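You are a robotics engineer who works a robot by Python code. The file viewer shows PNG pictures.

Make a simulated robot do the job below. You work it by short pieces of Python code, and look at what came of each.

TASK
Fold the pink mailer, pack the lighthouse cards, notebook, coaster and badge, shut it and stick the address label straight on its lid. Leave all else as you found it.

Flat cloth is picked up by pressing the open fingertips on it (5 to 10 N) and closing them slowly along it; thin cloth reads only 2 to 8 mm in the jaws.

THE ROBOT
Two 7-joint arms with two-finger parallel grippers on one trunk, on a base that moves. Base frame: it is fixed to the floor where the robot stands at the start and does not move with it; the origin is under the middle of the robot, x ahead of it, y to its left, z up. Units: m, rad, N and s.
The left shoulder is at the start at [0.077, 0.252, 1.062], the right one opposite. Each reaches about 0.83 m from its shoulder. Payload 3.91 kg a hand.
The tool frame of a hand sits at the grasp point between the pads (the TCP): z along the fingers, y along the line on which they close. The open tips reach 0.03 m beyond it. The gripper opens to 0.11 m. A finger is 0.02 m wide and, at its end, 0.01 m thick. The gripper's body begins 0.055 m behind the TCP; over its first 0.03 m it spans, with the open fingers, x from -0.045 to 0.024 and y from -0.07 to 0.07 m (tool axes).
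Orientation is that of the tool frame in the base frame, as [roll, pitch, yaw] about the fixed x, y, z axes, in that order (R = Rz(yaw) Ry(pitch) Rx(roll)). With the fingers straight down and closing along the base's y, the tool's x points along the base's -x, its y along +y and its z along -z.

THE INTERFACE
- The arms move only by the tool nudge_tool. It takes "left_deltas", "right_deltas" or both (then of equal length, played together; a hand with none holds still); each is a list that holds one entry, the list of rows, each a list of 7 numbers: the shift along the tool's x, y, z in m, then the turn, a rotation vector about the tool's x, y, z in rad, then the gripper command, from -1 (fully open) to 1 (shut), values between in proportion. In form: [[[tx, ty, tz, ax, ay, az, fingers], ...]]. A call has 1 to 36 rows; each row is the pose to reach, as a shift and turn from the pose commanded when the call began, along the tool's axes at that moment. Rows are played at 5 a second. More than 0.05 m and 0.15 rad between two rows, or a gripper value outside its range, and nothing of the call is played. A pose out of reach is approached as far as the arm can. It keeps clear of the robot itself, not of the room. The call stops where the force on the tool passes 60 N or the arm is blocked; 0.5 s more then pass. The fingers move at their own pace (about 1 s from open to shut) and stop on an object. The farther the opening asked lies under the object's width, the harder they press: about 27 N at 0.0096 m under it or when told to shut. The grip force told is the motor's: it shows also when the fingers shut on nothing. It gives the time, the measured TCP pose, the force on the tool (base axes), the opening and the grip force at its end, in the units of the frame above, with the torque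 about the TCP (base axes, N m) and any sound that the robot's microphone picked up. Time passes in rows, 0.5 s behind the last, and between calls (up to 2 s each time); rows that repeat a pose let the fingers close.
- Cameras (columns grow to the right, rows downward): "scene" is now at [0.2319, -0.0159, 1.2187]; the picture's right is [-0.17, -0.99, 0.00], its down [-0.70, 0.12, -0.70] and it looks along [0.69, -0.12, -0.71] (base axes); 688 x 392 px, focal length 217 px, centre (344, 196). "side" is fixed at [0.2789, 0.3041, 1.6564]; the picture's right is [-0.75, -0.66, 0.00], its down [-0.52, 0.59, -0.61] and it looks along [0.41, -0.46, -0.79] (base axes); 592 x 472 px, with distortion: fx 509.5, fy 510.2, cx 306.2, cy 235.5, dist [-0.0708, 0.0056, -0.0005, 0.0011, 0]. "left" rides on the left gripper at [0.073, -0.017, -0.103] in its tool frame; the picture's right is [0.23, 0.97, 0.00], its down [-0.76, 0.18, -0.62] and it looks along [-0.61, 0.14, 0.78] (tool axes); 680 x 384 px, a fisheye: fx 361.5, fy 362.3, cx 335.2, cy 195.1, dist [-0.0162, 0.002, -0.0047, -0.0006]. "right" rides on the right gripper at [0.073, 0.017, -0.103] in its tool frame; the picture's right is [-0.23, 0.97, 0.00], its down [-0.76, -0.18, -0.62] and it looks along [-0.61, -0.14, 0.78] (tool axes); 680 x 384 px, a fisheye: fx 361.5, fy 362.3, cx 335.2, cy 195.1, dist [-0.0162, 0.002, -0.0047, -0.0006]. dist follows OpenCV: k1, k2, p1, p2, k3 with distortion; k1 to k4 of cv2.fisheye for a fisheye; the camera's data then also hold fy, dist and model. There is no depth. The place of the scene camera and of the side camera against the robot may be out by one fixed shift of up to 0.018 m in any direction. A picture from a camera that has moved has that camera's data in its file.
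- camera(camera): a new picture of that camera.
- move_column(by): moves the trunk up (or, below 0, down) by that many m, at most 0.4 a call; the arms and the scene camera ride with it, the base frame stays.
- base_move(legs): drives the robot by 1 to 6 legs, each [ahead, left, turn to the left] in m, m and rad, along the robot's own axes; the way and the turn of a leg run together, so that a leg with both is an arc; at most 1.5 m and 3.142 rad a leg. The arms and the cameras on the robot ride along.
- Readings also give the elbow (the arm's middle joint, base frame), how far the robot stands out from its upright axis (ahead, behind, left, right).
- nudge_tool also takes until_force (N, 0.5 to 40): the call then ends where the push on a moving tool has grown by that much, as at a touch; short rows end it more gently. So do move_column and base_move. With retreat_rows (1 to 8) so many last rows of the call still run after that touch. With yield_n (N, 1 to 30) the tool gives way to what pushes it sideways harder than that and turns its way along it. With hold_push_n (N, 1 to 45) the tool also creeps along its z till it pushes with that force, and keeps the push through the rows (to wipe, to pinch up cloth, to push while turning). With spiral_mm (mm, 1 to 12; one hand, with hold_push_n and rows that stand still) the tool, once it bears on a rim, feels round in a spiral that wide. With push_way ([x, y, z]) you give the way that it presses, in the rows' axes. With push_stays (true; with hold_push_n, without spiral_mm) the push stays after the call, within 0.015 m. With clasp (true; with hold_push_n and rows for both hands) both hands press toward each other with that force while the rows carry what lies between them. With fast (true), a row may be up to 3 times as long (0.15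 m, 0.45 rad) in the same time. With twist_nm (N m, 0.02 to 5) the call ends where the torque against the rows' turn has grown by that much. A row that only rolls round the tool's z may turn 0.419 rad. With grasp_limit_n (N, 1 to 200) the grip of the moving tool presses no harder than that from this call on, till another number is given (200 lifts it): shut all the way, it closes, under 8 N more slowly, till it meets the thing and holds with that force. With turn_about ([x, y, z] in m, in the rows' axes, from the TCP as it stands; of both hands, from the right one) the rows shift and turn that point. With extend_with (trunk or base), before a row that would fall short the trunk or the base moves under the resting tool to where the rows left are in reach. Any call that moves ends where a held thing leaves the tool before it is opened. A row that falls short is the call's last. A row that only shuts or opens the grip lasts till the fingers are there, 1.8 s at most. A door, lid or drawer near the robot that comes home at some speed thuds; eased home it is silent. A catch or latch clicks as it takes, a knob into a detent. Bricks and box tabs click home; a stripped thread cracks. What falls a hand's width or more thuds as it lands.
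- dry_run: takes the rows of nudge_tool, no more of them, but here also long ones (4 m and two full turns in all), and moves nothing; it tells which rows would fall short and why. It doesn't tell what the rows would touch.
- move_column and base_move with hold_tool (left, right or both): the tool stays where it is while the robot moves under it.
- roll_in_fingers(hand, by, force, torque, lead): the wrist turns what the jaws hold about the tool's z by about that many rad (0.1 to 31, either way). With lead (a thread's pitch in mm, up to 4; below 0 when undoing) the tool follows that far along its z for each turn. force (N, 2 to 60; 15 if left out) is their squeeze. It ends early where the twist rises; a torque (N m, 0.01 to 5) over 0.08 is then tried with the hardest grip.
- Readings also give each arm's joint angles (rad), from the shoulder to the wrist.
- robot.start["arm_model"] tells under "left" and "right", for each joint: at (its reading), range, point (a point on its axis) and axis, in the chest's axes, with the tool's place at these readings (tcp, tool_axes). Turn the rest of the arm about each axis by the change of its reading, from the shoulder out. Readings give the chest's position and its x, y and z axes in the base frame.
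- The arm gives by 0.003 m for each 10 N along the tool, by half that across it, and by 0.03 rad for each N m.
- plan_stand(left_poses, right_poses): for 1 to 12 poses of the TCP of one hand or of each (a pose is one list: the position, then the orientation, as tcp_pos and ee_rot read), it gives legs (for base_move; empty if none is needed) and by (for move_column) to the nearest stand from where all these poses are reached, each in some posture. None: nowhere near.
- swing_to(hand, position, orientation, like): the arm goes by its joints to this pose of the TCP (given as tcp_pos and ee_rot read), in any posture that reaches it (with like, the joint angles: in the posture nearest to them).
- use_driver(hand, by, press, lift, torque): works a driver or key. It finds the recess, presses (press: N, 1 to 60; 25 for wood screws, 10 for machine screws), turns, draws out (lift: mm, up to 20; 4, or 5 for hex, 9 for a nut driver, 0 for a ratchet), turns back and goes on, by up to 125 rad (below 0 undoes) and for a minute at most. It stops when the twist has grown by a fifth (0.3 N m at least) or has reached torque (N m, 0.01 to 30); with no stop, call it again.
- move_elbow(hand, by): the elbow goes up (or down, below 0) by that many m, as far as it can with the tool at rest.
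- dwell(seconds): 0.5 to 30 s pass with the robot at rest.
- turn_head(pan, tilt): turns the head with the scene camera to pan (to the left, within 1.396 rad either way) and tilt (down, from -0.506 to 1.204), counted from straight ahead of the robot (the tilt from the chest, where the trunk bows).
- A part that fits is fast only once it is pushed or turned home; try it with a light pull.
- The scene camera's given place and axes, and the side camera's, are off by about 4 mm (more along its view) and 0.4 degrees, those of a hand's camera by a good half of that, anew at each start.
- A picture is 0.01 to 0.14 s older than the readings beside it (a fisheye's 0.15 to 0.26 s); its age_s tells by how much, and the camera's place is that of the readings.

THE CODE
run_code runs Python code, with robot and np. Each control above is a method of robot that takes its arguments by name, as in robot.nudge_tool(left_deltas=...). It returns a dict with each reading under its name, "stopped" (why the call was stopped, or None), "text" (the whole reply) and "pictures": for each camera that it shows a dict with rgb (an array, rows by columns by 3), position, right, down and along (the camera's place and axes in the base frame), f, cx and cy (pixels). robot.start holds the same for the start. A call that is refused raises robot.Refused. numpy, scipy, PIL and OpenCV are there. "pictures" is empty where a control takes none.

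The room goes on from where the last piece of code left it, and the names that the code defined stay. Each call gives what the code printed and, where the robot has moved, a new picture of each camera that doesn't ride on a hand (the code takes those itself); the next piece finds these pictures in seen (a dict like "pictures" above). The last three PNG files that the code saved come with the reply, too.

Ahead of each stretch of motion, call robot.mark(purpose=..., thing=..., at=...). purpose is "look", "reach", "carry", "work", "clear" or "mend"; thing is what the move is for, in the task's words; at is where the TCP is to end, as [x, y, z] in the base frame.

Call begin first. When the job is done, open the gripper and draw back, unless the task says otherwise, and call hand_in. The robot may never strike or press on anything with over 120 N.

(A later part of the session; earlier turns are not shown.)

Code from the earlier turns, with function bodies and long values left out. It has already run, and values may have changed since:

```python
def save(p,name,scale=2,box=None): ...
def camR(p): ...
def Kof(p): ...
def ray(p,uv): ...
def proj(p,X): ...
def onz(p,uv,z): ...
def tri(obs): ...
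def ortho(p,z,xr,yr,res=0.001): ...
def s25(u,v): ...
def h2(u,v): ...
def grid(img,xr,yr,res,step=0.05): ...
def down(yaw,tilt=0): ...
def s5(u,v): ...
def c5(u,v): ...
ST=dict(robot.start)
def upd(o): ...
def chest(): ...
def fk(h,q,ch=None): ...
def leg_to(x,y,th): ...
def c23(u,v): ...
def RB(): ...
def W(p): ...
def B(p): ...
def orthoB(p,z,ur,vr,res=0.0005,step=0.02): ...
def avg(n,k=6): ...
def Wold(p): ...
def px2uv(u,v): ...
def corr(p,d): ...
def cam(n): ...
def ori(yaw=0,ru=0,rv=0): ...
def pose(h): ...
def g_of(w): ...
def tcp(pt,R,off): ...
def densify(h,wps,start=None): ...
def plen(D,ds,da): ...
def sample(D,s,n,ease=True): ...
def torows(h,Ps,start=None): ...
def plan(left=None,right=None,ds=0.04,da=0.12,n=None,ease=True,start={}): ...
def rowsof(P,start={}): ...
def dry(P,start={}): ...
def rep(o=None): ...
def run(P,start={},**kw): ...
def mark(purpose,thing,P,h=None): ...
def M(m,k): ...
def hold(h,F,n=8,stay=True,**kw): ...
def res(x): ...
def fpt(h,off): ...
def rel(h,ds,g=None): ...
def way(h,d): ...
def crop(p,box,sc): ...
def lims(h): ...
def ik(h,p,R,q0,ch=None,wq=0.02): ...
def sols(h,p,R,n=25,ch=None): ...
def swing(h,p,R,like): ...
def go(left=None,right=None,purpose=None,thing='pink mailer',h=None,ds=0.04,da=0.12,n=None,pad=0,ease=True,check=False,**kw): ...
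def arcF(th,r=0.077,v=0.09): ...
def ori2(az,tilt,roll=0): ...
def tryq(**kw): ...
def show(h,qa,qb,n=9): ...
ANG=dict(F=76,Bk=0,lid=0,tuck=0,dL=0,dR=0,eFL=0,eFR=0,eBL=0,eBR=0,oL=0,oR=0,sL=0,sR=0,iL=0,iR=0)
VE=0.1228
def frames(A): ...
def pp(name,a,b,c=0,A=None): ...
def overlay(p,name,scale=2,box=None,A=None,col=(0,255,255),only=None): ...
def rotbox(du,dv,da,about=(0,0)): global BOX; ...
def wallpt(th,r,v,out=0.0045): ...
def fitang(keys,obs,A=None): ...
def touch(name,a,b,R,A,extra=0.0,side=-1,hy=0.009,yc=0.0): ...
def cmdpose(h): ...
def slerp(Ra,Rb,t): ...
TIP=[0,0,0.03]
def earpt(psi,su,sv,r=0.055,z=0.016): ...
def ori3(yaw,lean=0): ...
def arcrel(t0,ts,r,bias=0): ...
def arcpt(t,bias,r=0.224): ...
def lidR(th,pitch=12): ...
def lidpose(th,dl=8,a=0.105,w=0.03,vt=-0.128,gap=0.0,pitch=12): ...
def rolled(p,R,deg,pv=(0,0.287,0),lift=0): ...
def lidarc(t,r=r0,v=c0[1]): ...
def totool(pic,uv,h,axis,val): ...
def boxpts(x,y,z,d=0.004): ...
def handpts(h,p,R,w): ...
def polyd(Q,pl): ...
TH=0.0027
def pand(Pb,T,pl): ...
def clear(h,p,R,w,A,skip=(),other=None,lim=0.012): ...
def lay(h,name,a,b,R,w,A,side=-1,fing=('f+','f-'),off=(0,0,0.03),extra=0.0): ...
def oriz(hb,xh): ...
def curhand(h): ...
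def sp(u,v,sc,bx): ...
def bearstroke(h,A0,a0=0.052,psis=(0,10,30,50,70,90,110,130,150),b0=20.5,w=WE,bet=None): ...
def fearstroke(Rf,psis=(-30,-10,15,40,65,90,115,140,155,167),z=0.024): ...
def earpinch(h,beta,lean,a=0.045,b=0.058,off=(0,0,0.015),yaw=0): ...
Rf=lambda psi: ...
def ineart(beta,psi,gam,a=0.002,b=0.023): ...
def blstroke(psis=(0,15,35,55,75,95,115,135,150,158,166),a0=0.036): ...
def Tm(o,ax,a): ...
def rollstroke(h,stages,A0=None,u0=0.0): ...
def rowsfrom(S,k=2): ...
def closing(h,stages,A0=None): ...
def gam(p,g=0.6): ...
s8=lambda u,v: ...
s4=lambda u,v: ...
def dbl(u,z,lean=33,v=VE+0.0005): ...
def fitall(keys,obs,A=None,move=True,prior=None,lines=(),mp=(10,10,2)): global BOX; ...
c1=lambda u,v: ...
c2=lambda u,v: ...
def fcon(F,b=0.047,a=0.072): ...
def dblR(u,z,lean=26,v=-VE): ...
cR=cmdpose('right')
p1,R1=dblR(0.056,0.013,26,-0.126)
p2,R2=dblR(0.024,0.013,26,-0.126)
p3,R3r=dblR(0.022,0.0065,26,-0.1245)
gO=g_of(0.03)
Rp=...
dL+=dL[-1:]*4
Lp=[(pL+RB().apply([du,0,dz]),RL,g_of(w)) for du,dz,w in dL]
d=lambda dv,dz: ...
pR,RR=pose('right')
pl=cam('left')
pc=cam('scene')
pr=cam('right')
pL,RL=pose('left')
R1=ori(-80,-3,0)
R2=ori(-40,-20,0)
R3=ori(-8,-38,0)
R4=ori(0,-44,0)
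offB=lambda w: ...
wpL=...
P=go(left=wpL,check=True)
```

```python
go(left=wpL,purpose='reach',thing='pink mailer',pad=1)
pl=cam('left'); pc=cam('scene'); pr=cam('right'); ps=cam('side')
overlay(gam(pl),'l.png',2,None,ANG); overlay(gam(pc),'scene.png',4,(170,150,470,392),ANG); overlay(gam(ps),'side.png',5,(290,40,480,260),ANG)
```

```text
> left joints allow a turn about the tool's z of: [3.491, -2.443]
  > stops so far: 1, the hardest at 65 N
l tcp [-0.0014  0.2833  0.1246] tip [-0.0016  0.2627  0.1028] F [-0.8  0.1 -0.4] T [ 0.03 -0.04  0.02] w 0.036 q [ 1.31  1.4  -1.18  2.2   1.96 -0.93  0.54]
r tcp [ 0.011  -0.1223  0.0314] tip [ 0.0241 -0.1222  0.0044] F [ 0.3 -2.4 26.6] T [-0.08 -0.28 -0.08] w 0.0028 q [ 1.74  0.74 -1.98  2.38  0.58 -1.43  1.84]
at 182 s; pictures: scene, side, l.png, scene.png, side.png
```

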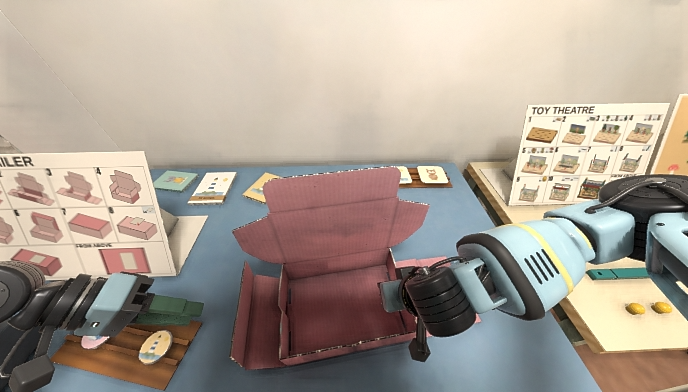

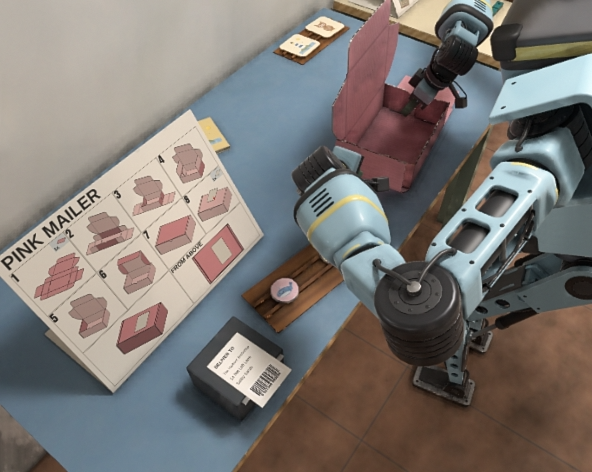

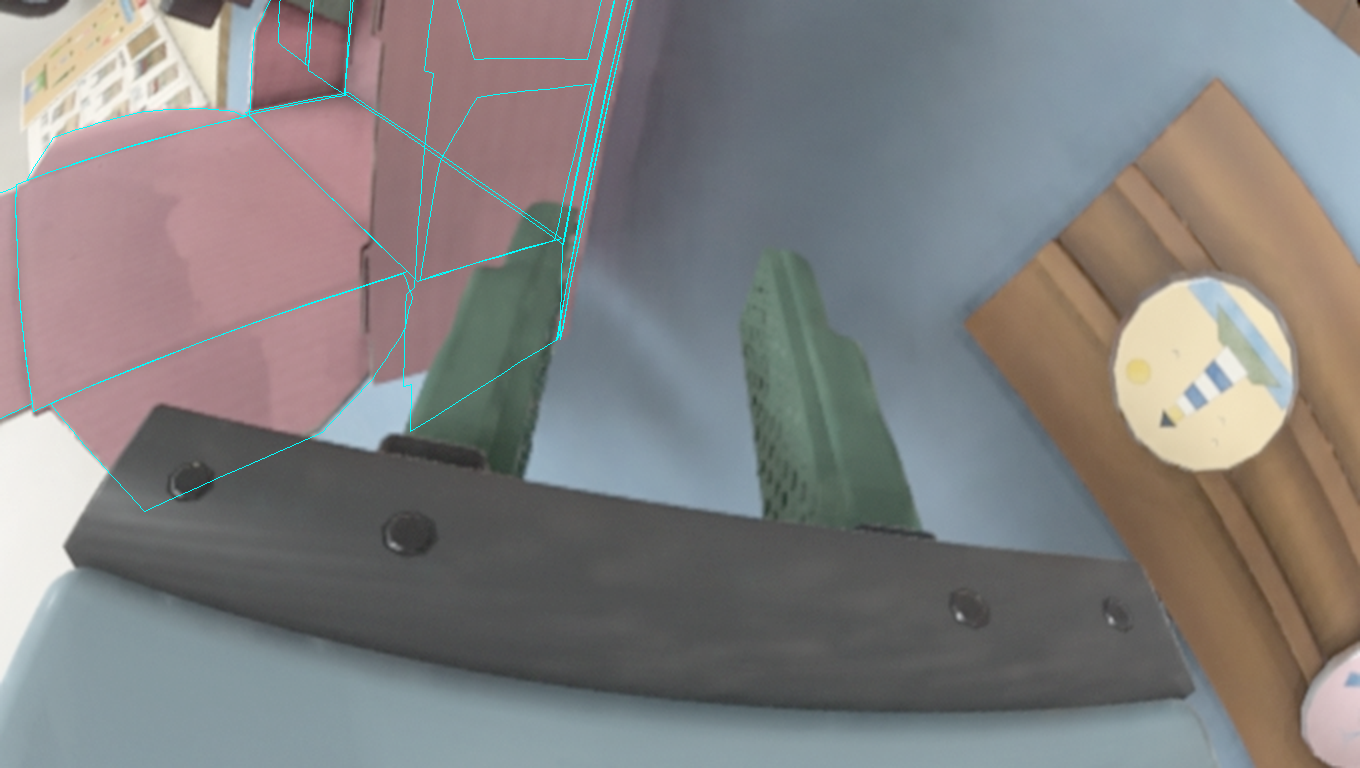

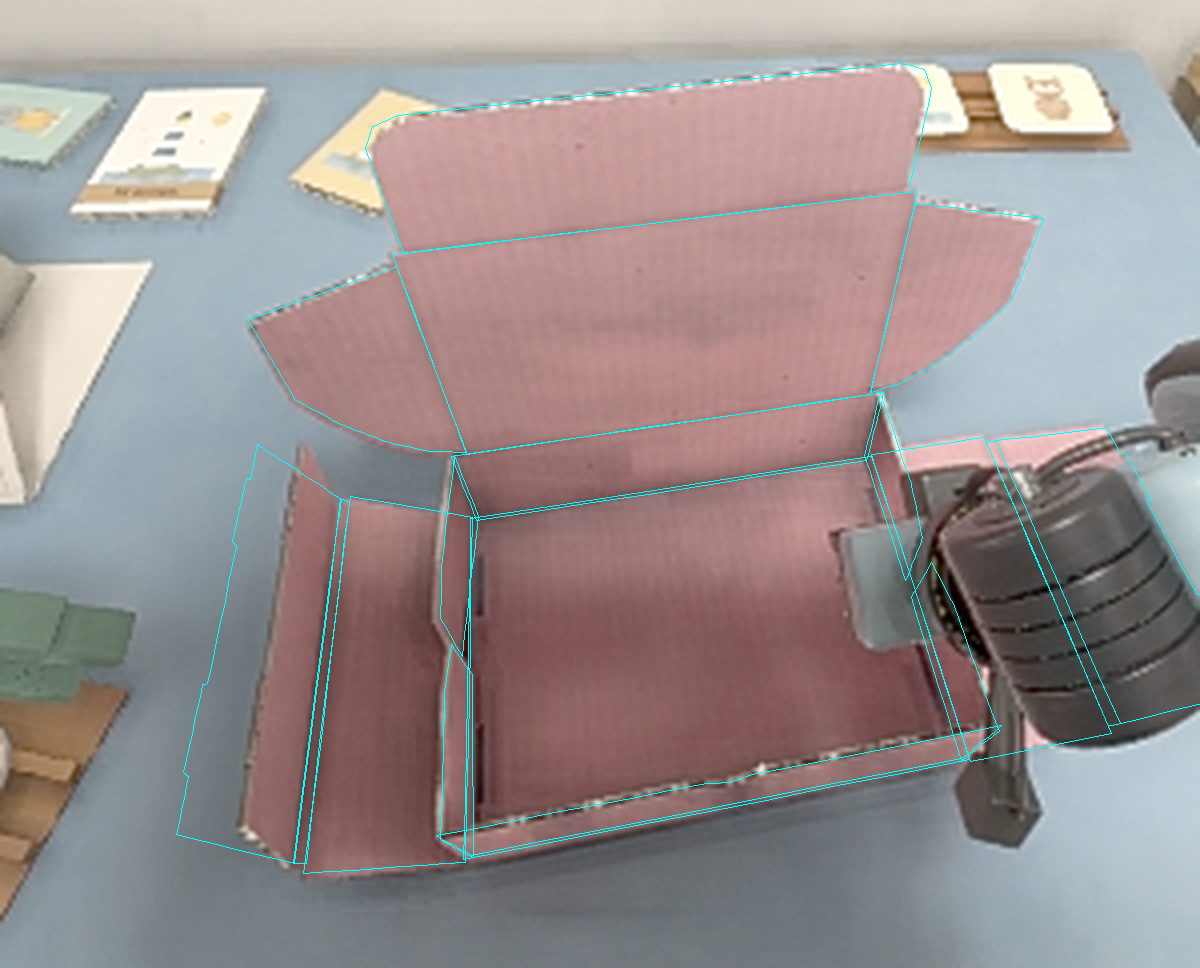

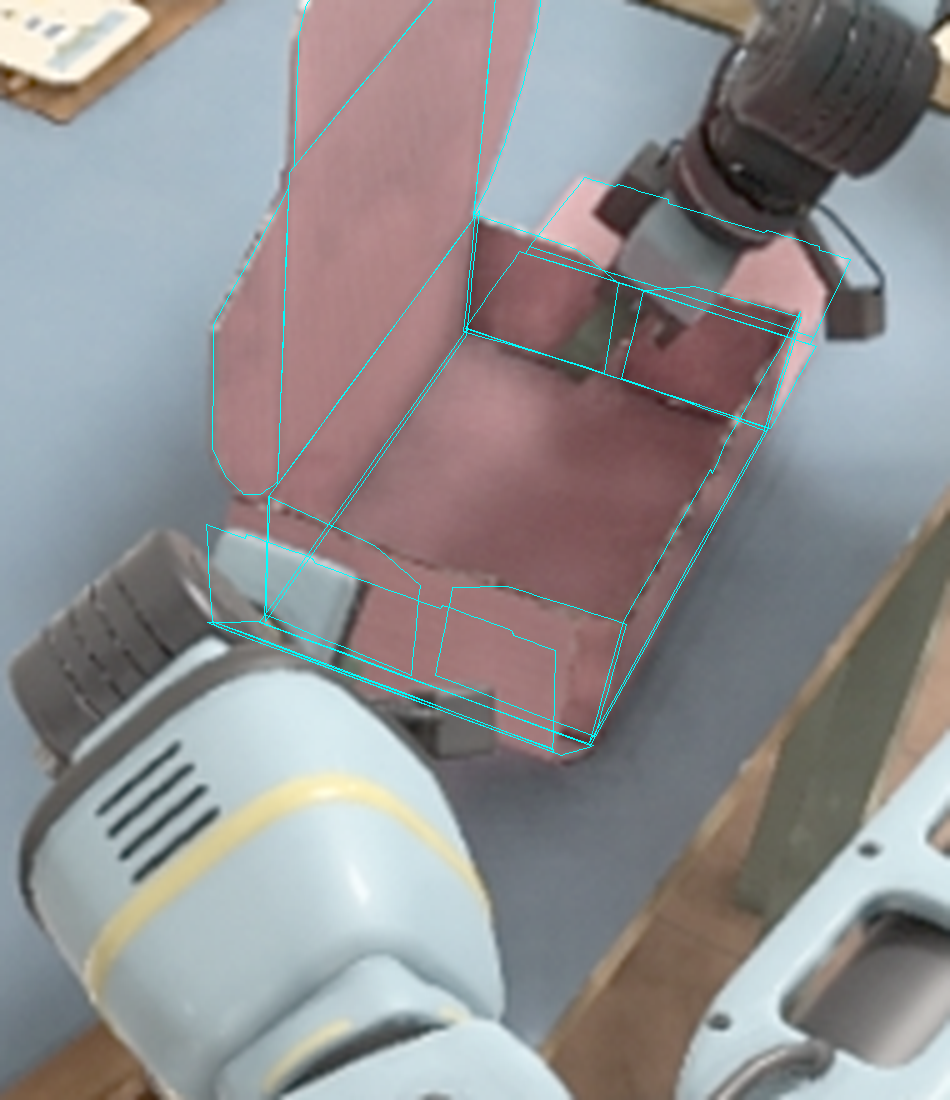

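```python
STG=[(40,25,25,46,0.036,0.058),(55,26,26,55,0.044,0.058),(72,26,26,64,0.054,0.058),(88,27,27,74,0.064,0.058),(89,42,30,82,0.072,0.058),(89,56,32,88,0.072,0.058)]
SR=rollstroke('left',STG)
for p,R,w,A in SR: print(B(p+R.apply(offB(w))),clear('left',p,R,w,A,skip=(('f','iL'),),other=curhand('right')))
pL,RL=pose('left')
Lp=[(pL+(SR[0][0]-pL)*f,SR[0][1],g_of(0.036)) for f in (0.3,0.65,1)]+rowsfrom(SR,2); Lp+=Lp[-1:]
P={'left':Lp}; mark('work','pink mailer',P); run(P)
A=SR[-1][3]
pl=cam('left'); pc=cam('scene'); ps=cam('side')
overlay(gam(pl),'l.png',2,None,A); overlay(gam(pc),'scene.png',6,(230,240,440,392),A)
```

```text
[-0.      0.1925  0.1117] {}
[-0.      0.1584  0.1245] {}
[-0.      0.1197  0.1281] {}
[0.     0.0824 0.1192] {}
[0.     0.0692 0.1011] {}
[-0.      0.0644  0.0833] {}
  > left joints allow a turn about the tool's z of: [4.712, -1.396]
  > stops so far: 1, the hardest at 65 N
l tcp [0.0027 0.1046 0.1131] tip [0.0028 0.1035 0.0831] F [-0.2 -0.1  1.2] T [-0.06  0.02 -0.02] w 0.0717 q [ 1.73  0.49 -1.51  2.16  1.35 -1.61  1.64]
r tcp [ 0.011  -0.1223  0.0313] tip [ 0.0241 -0.1222  0.0043] F [ 1.1 -1.3 27.4] T [-0.07  0.25 -0.06] w 0.0028 q [ 1.75  0.74 -1.97  2.38  0.58 -1.44  1.84]
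at 186 s; pictures: scene, side, l.png, scene.png
```

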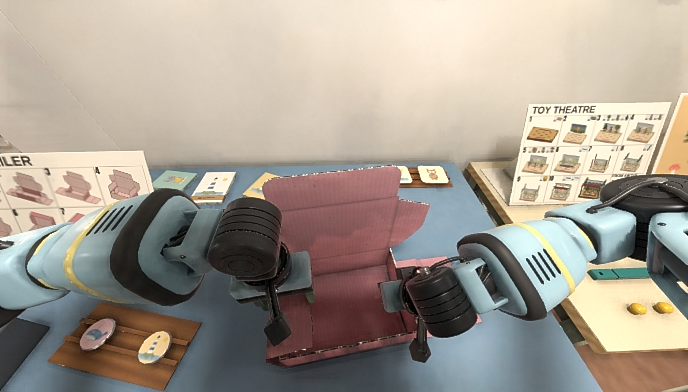

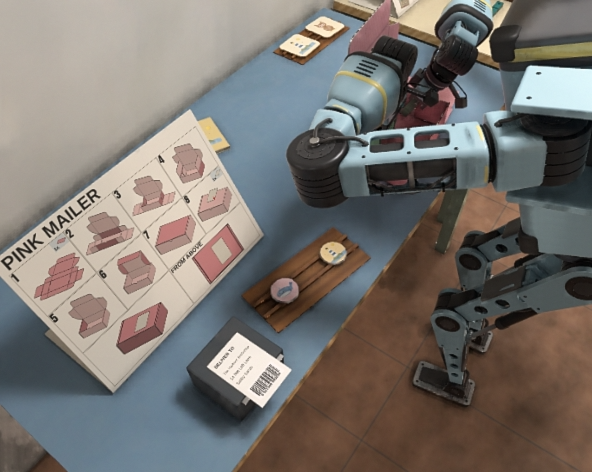

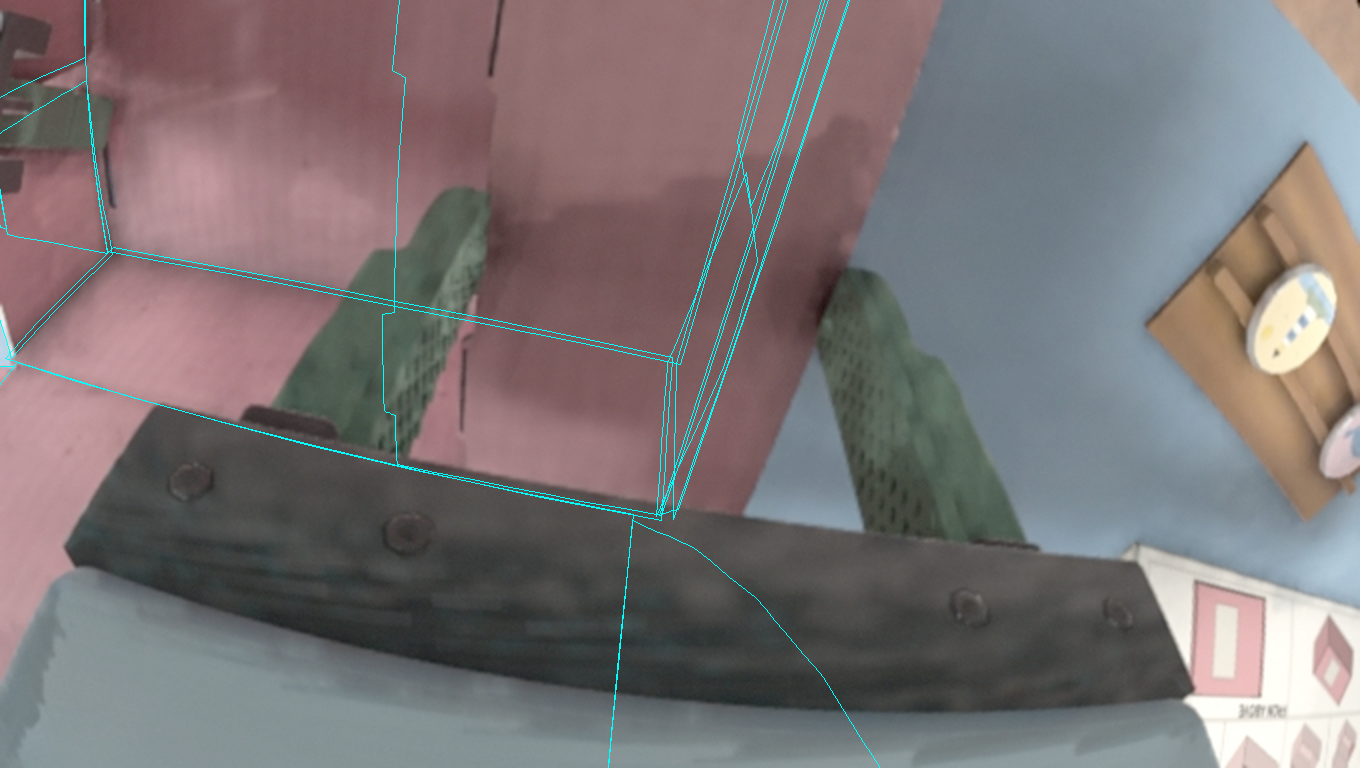

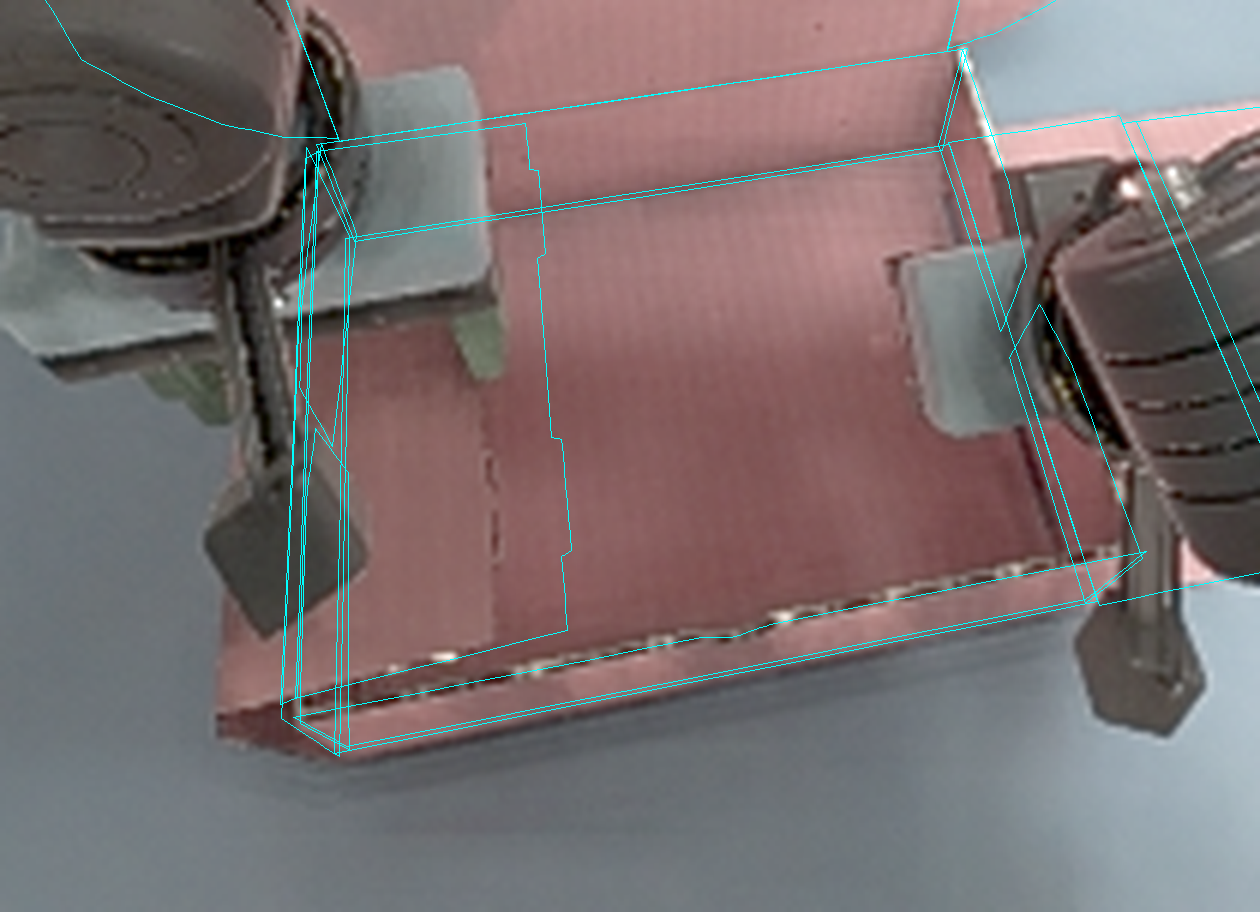

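```python
s6=lambda u,v: sp(u,v,6,(230,240))
obs=[(pl,('iL',-0.028,0.0755,-TH),h2(493,77)),(pl,('iL',0.028,0.0755,-TH),h2(468,336)),(pl,('iL',0.06,0.0755,-TH),h2(464,432)),(pc,('iL',-0.078,0.0755,-TH),s6(492,646)),(pc,('iL',-0.028,0.0755,-TH),s6(489,450)),(pc,('sL',-0.081,0,-TH),s6(217,712))]
ap=(('oL',-0.08,0.0765,-TH),('oL',0.08,0.0765,-TH))
fw,_=fitall(['oL','sL','iL'],obs,dict(ANG,oL=75,sL=50,iL=50),move=False,prior=dict(sL=(50,15)),lines=[(pl,*ap,h2(940,5)),(pl,*ap,h2(748,505))])
A=dict(ANG,**fw); print('apex',pp('oL',0,0.0765,-TH,A),pp('iL',0,0,-TH,A),'edge',pp('iL',0,0.0755,-TH,A))
w=ST['left_width']; print('B pad tip',fpt('left',[0,-w/2,0.03]),'A pad tip',fpt('left',[0,w/2,0.03]))
overlay(gam(pl),'l.png',2,None,A,only=('iL','sL','oL'))
```

```text
{'oL': 76.7, 'sL': 42.9, 'iL': 59.0} [ 0.6  6.8  0.1 -3.5 -1.  -0.2  1.6 -0.6  0.4 -0.4 -0.7  0.9  1.  -1.4 -0.5]
apex [0.     0.1452 0.0728] [0.     0.1407 0.0801] edge [0.     0.0652 0.082 ]
B pad tip [0.0027 0.0677 0.0844] A pad tip [0.0029 0.1394 0.0818]
at 186 s; pictures: l.png
```

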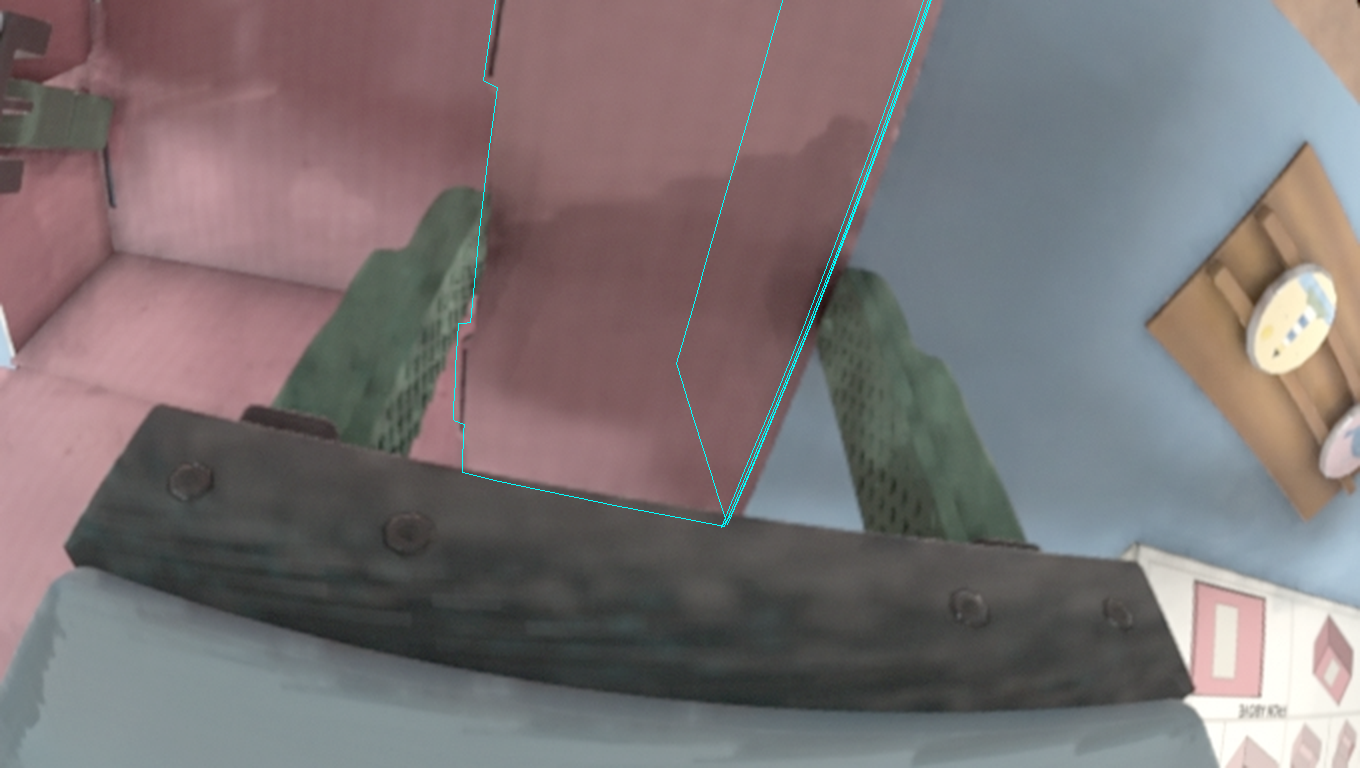

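```python
def byB(h,v,z,lean,w,u=0.0):
    s=1 if h=='left' else -1; R=ori(0,-s*lean,0)
    return tcp(W([u,s*v,z]),R,[0,-s*w/2,0.03]),R,g_of(w)
Lp=[byB('left',*a,u=0.002) for a in[(0.071,0.0844,2,0.072),(0.073,0.0844,3,0.082),(0.073,0.0844,5,0.092),(0.071,0.0844,10,0.097),(0.069,0.0844,13,0.088),(0.068,0.0844,14,0.079),(0.068,0.0844,14,0.071),(0.068,0.0844,14,0.064),(0.068,0.0844,14,0.064)]]
P={'left':Lp}; mark('mend','pink mailer',P); run(P)
A=dict(ANG,oL=88,sL=48,iL=41)
pl=cam('left'); pc=cam('scene')
overlay(gam(pl),'l.png',2,None,A,only=('iL','sL','oL','base')); overlay(gam(pc),'scene.png',6,(230,240,440,392),A)
```

```text
> left joints allow a turn about the tool's z of: [4.538, -1.571]
  > stops so far: 1, the hardest at 65 N
l tcp [0.0013 0.1069 0.1067] tip [0.0013 0.0996 0.0776] F [-1.4  1.6  0. ] T [-0.07  0.03  0.03] w 0.0641 q [ 1.65  0.62 -1.46  2.22  1.3  -1.42  1.57]
r tcp [ 0.011  -0.1223  0.0313] tip [ 0.0241 -0.1222  0.0043] F [ 0.1 -3.  28.2] T [-0.15  0.2  -0.01] w 0.0028 q [ 1.75  0.74 -1.97  2.38  0.58 -1.44  1.84]
at 188 s; pictures: scene, side, l.png, scene.png
```

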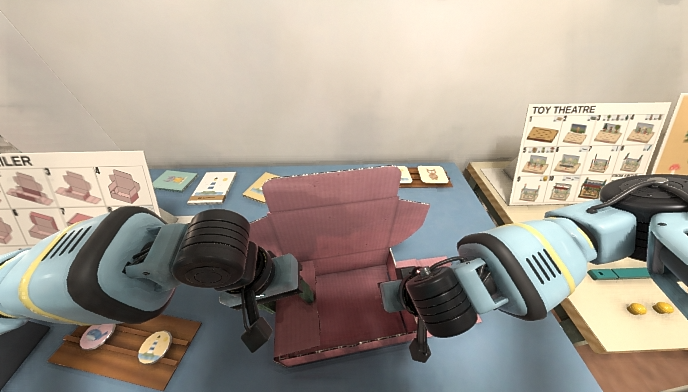

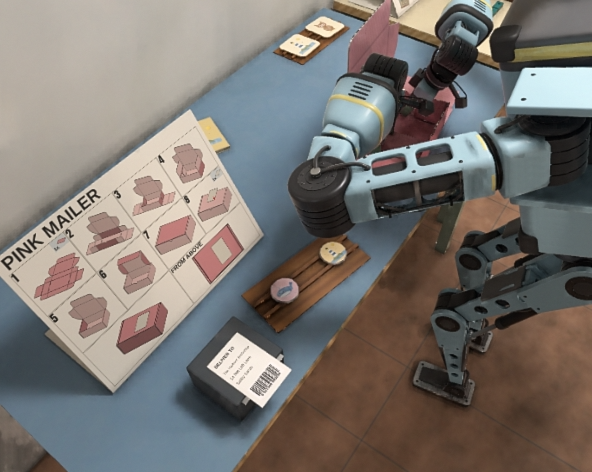

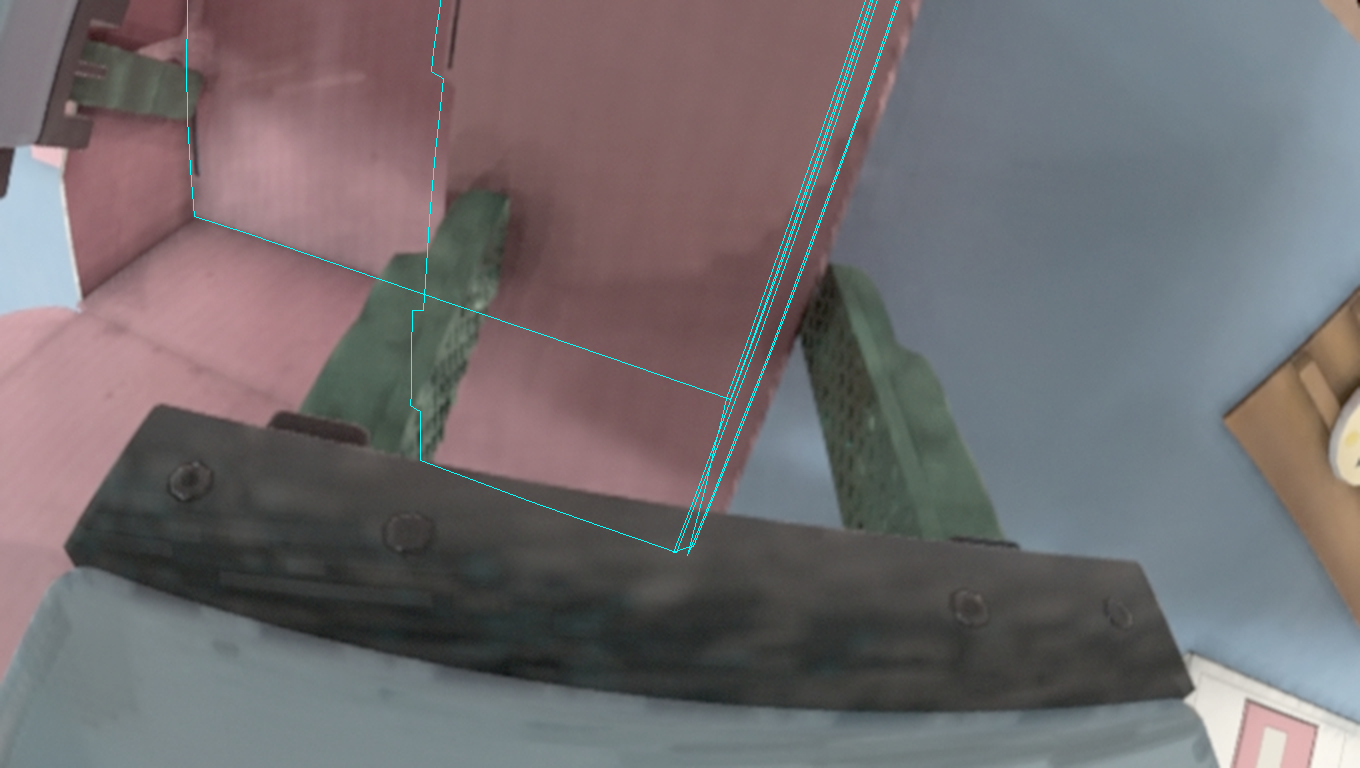

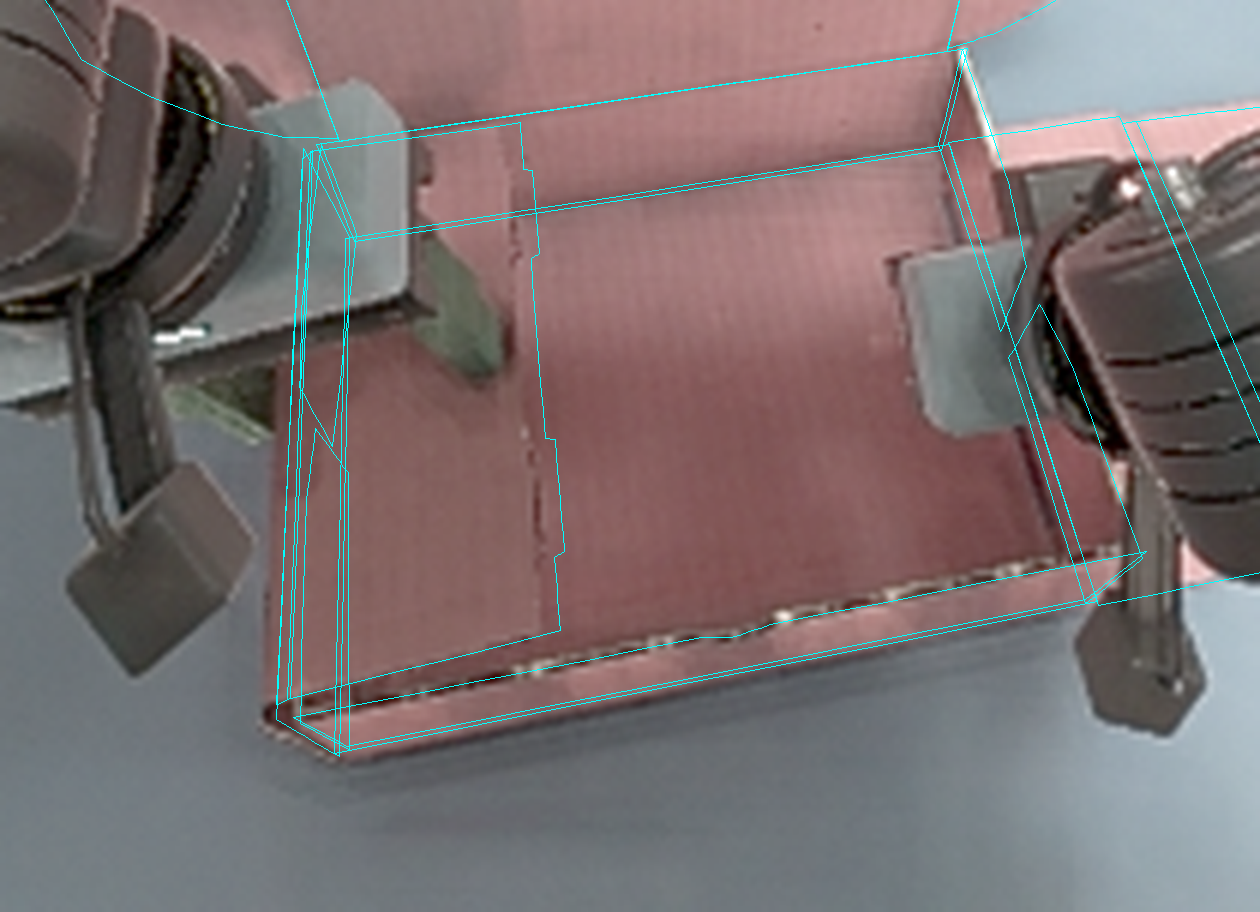

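```python
def downrow(h,dl,lean,vA=0.1283,r=0.056,u=0.002,c=(0.1225,0.0785)):
    t=np.radians(dl); v=c[0]-r*np.cos(t)-0.00135*np.sin(t); z=c[1]-r*np.sin(t)+0.00135*np.cos(t)
    return byB(h,v,z,lean,(vA-v)/np.cos(np.radians(lean)),u)
Lp=[downrow('left',*a) for a in((4,11),(14,8),(24,5),(32,3))]
Lp=[(p,R,g) for p,R,g in Lp]; print([round((1-g)*.055,4) for p,R,g in Lp],[B(p+R.apply(TIP)) for p,R,g in Lp])
P={'left':Lp}; mark('work','pink mailer',P); run(P,until_force=15)
A=dict(ANG,oL=89,sL=60,iL=62)
pl=cam('left'); pc=cam('scene')
overlay(gam(pl),'l.png',2,None,A,only=('iL','sL','oL','base')); overlay(gam(pc),'scene.png',6,(230,240,440,392),A)
```

```text
[0.0629, 0.0611, 0.0577, 0.0541] [array([0.002 , 0.0974, 0.0699]), array([0.002 , 0.0981, 0.062 ]), array([0.002 , 0.0995, 0.0544]), array([0.002 , 0.1013, 0.0486])]
  > left joints allow a turn about the tool's z of: [4.712, -1.571]
  > stops so far: 1, the hardest at 65 N
l tcp [0.0024 0.104  0.0785] tip [0.0024 0.1024 0.0485] F [-0.4 -0.7  2.2] T [-0.05  0.02 -0.01] w 0.0538 q [ 1.67  0.5  -1.55  2.13  1.26 -1.55  1.62]
r tcp [ 0.011  -0.1223  0.0313] tip [ 0.0241 -0.1222  0.0043] F [ 0.2 -2.1 28.5] T [-0.    0.16  0.01] w 0.0028 q [ 1.75  0.74 -1.97  2.38  0.58 -1.44  1.84]
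at 190 s; pictures: scene, side, l.png, scene.png
```

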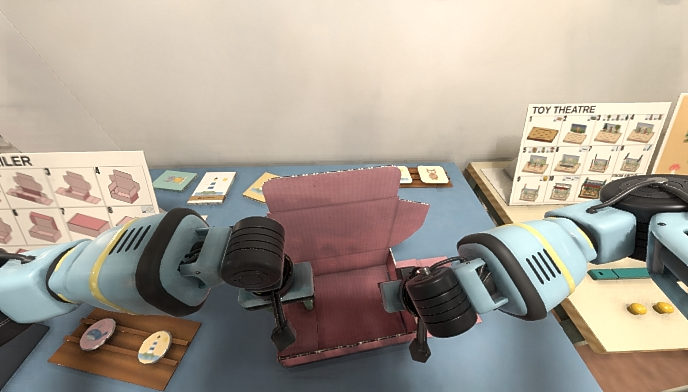

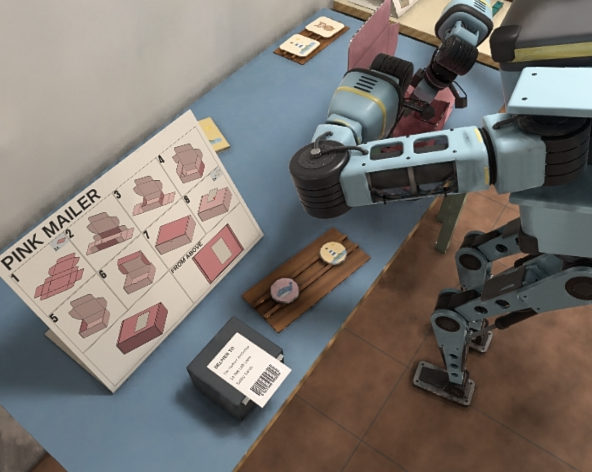

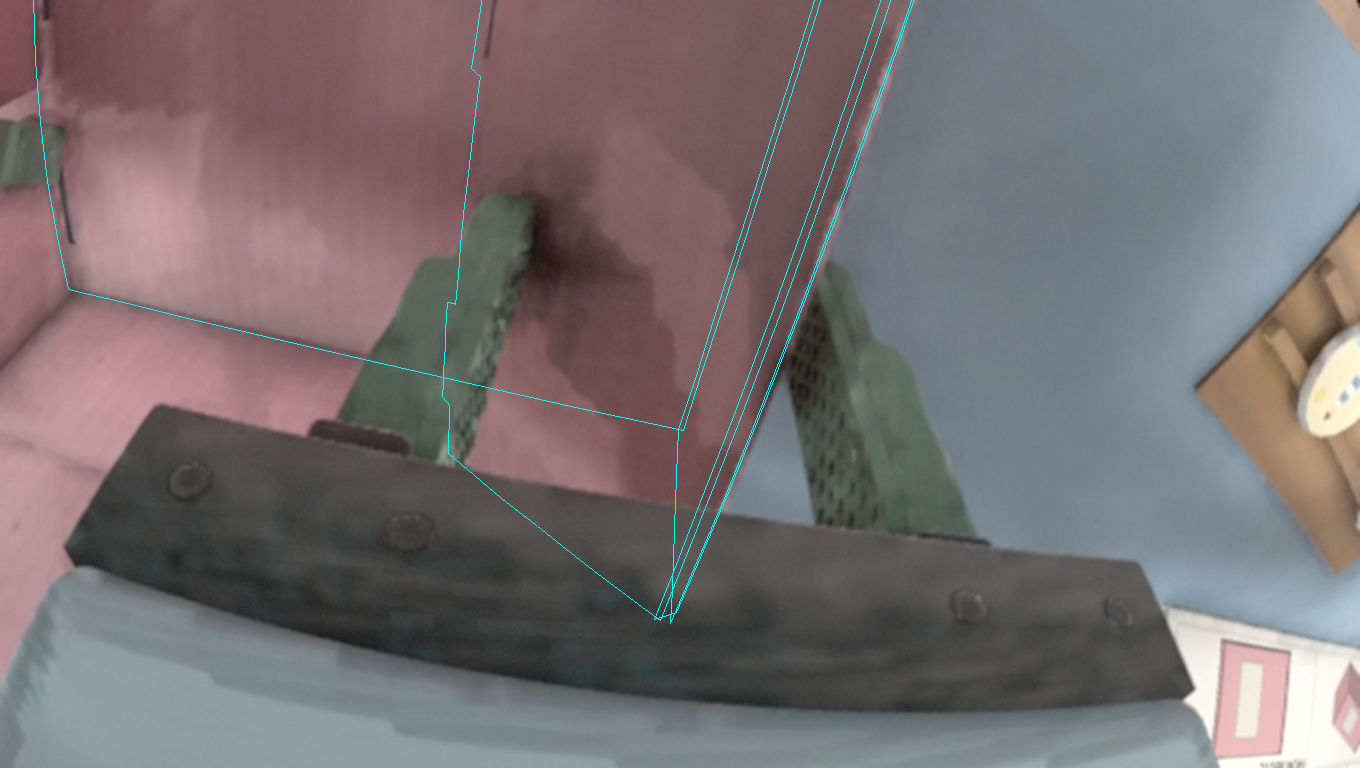

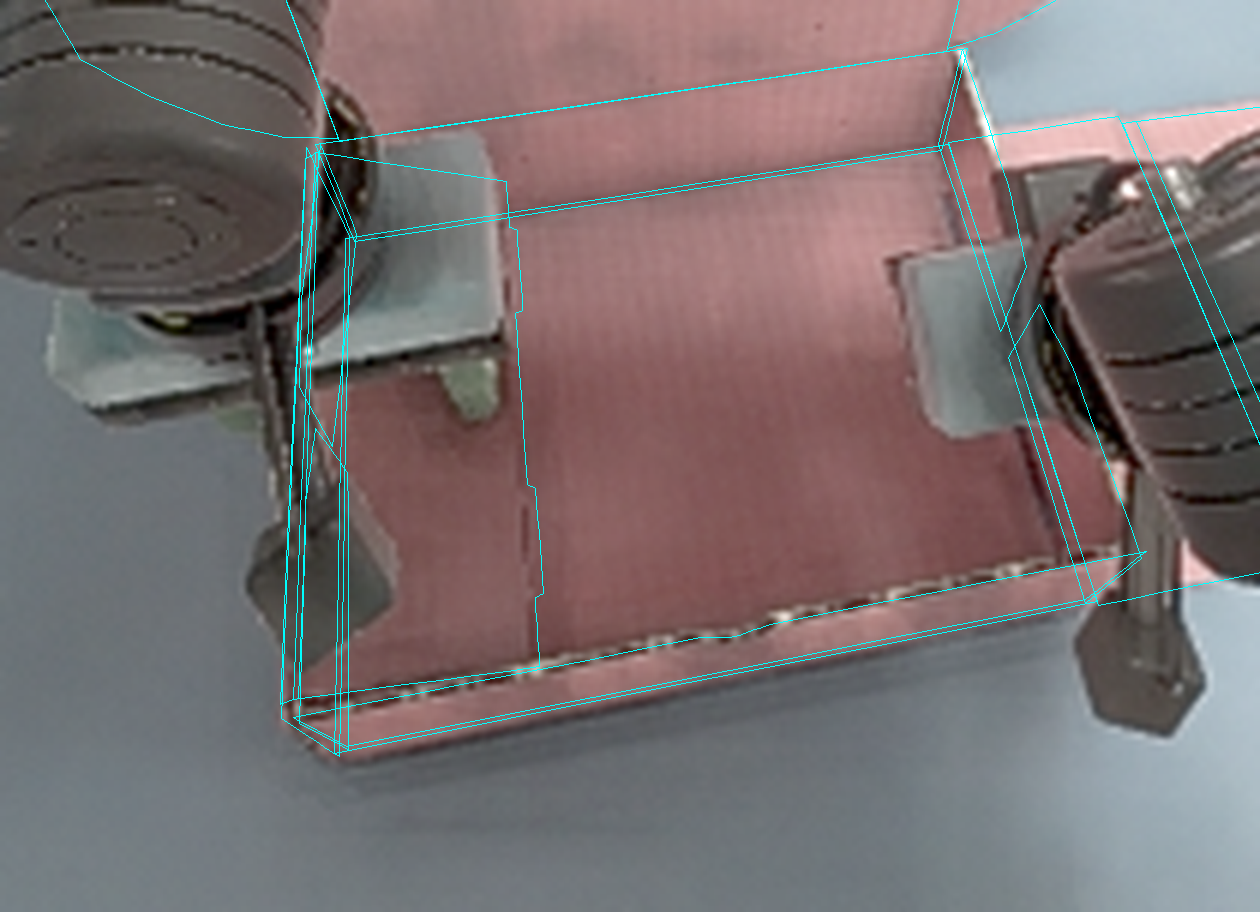

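```python
Lp=[downrow('left',dl,ln,vA=0.128) for dl,ln in((39,2),(46,1),(53,0),(60,0),(66,0),(72,0),(77,0),(82,0))]
pE=tcp(W([0.002,0.1229,0.0235]),ori(0),TIP)
Lp+=[(pE+RB().apply([0,-0.0005,0]),ori(0),g_of(0.0105)),(pE,ori(0),g_of(0.006)),(pE,ori(0),g_of(0.006))]
print([round((1-g)*.055,4) for p,R,g in Lp],[B(p+R.apply(TIP))[1:] for p,R,g in Lp])
P={'left':Lp}; mark('work','pink mailer',P); o=run(P); print(o['text'][-400:]); print(ST['left_gripper_force'])
A=dict(ANG,oL=90,sL=90,iL=90)
pl=cam('left'); pc=cam('scene')
overlay(gam(pl),'l.png',2,None,A,only=('iL','sL','oL','base')); save(gam(pc),'scene.png',6,(230,240,440,392))
```

```text
[0.0499, 0.0454, 0.0403, 0.0347, 0.0295, 0.0241, 0.0194, 0.0146, 0.0105, 0.006, 0.006] [array([0.1031, 0.0434]), array([0.1053, 0.0388]), array([0.1079, 0.0346]), array([0.1107, 0.0307]), array([0.1132, 0.0279]), array([0.116 , 0.0257]), array([0.1183, 0.0242]), array([0.1207, 0.0232]), array([0.1224, 0.0235]), array([0.1229, 0.0235]), array([0.1229, 0.0235])]
  > left joints allow a turn about the tool's z of: [4.712, -1.571]
  > stops so far: 1, the hardest at 65 N
l tcp [0.001  0.1209 0.0546] tip [0.0011 0.1209 0.0246] F [ 1.2 -2.7  2.9] T [-0.17 -0.05  0.15] w 0.011 q [ 1.64  0.52 -1.6   2.12  1.21 -1.56  1.6 ]
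r tcp [ 0.0109 -0.1223  0.0313] tip [ 0.024  -0.1222  0.0043] F [ 0.4 -1.1 28.4] T [-0.02  0.29 -0.01] w 0.0028 q [ 1.75  0.74 -1.97  2.38  0.58 -1.44  1.84]
8]
left joints allow a turn about the tool's z of: [4.712, -1.571]
trunk travel left (down, up): [-0.427, 0.087]
robot x, y, heading: [0.3881, -0.591, 0.24]
stands out: [0.425, 0.28, 0.452, 0.528]
chest position: [0.4232, -0.5803, 1.1743]
chest axes: [[0.889, 0.2161, -0.4038], [-0.2363, 0.9717, -0.0001], [0.3923, 0.0955, 0.9149]]
head pan, tilt: [-0.169, 0.791]
stops so far: 1, the hardest at 65 N
13.1
at 192 s; pictures: scene, side, l.png, scene.png
```

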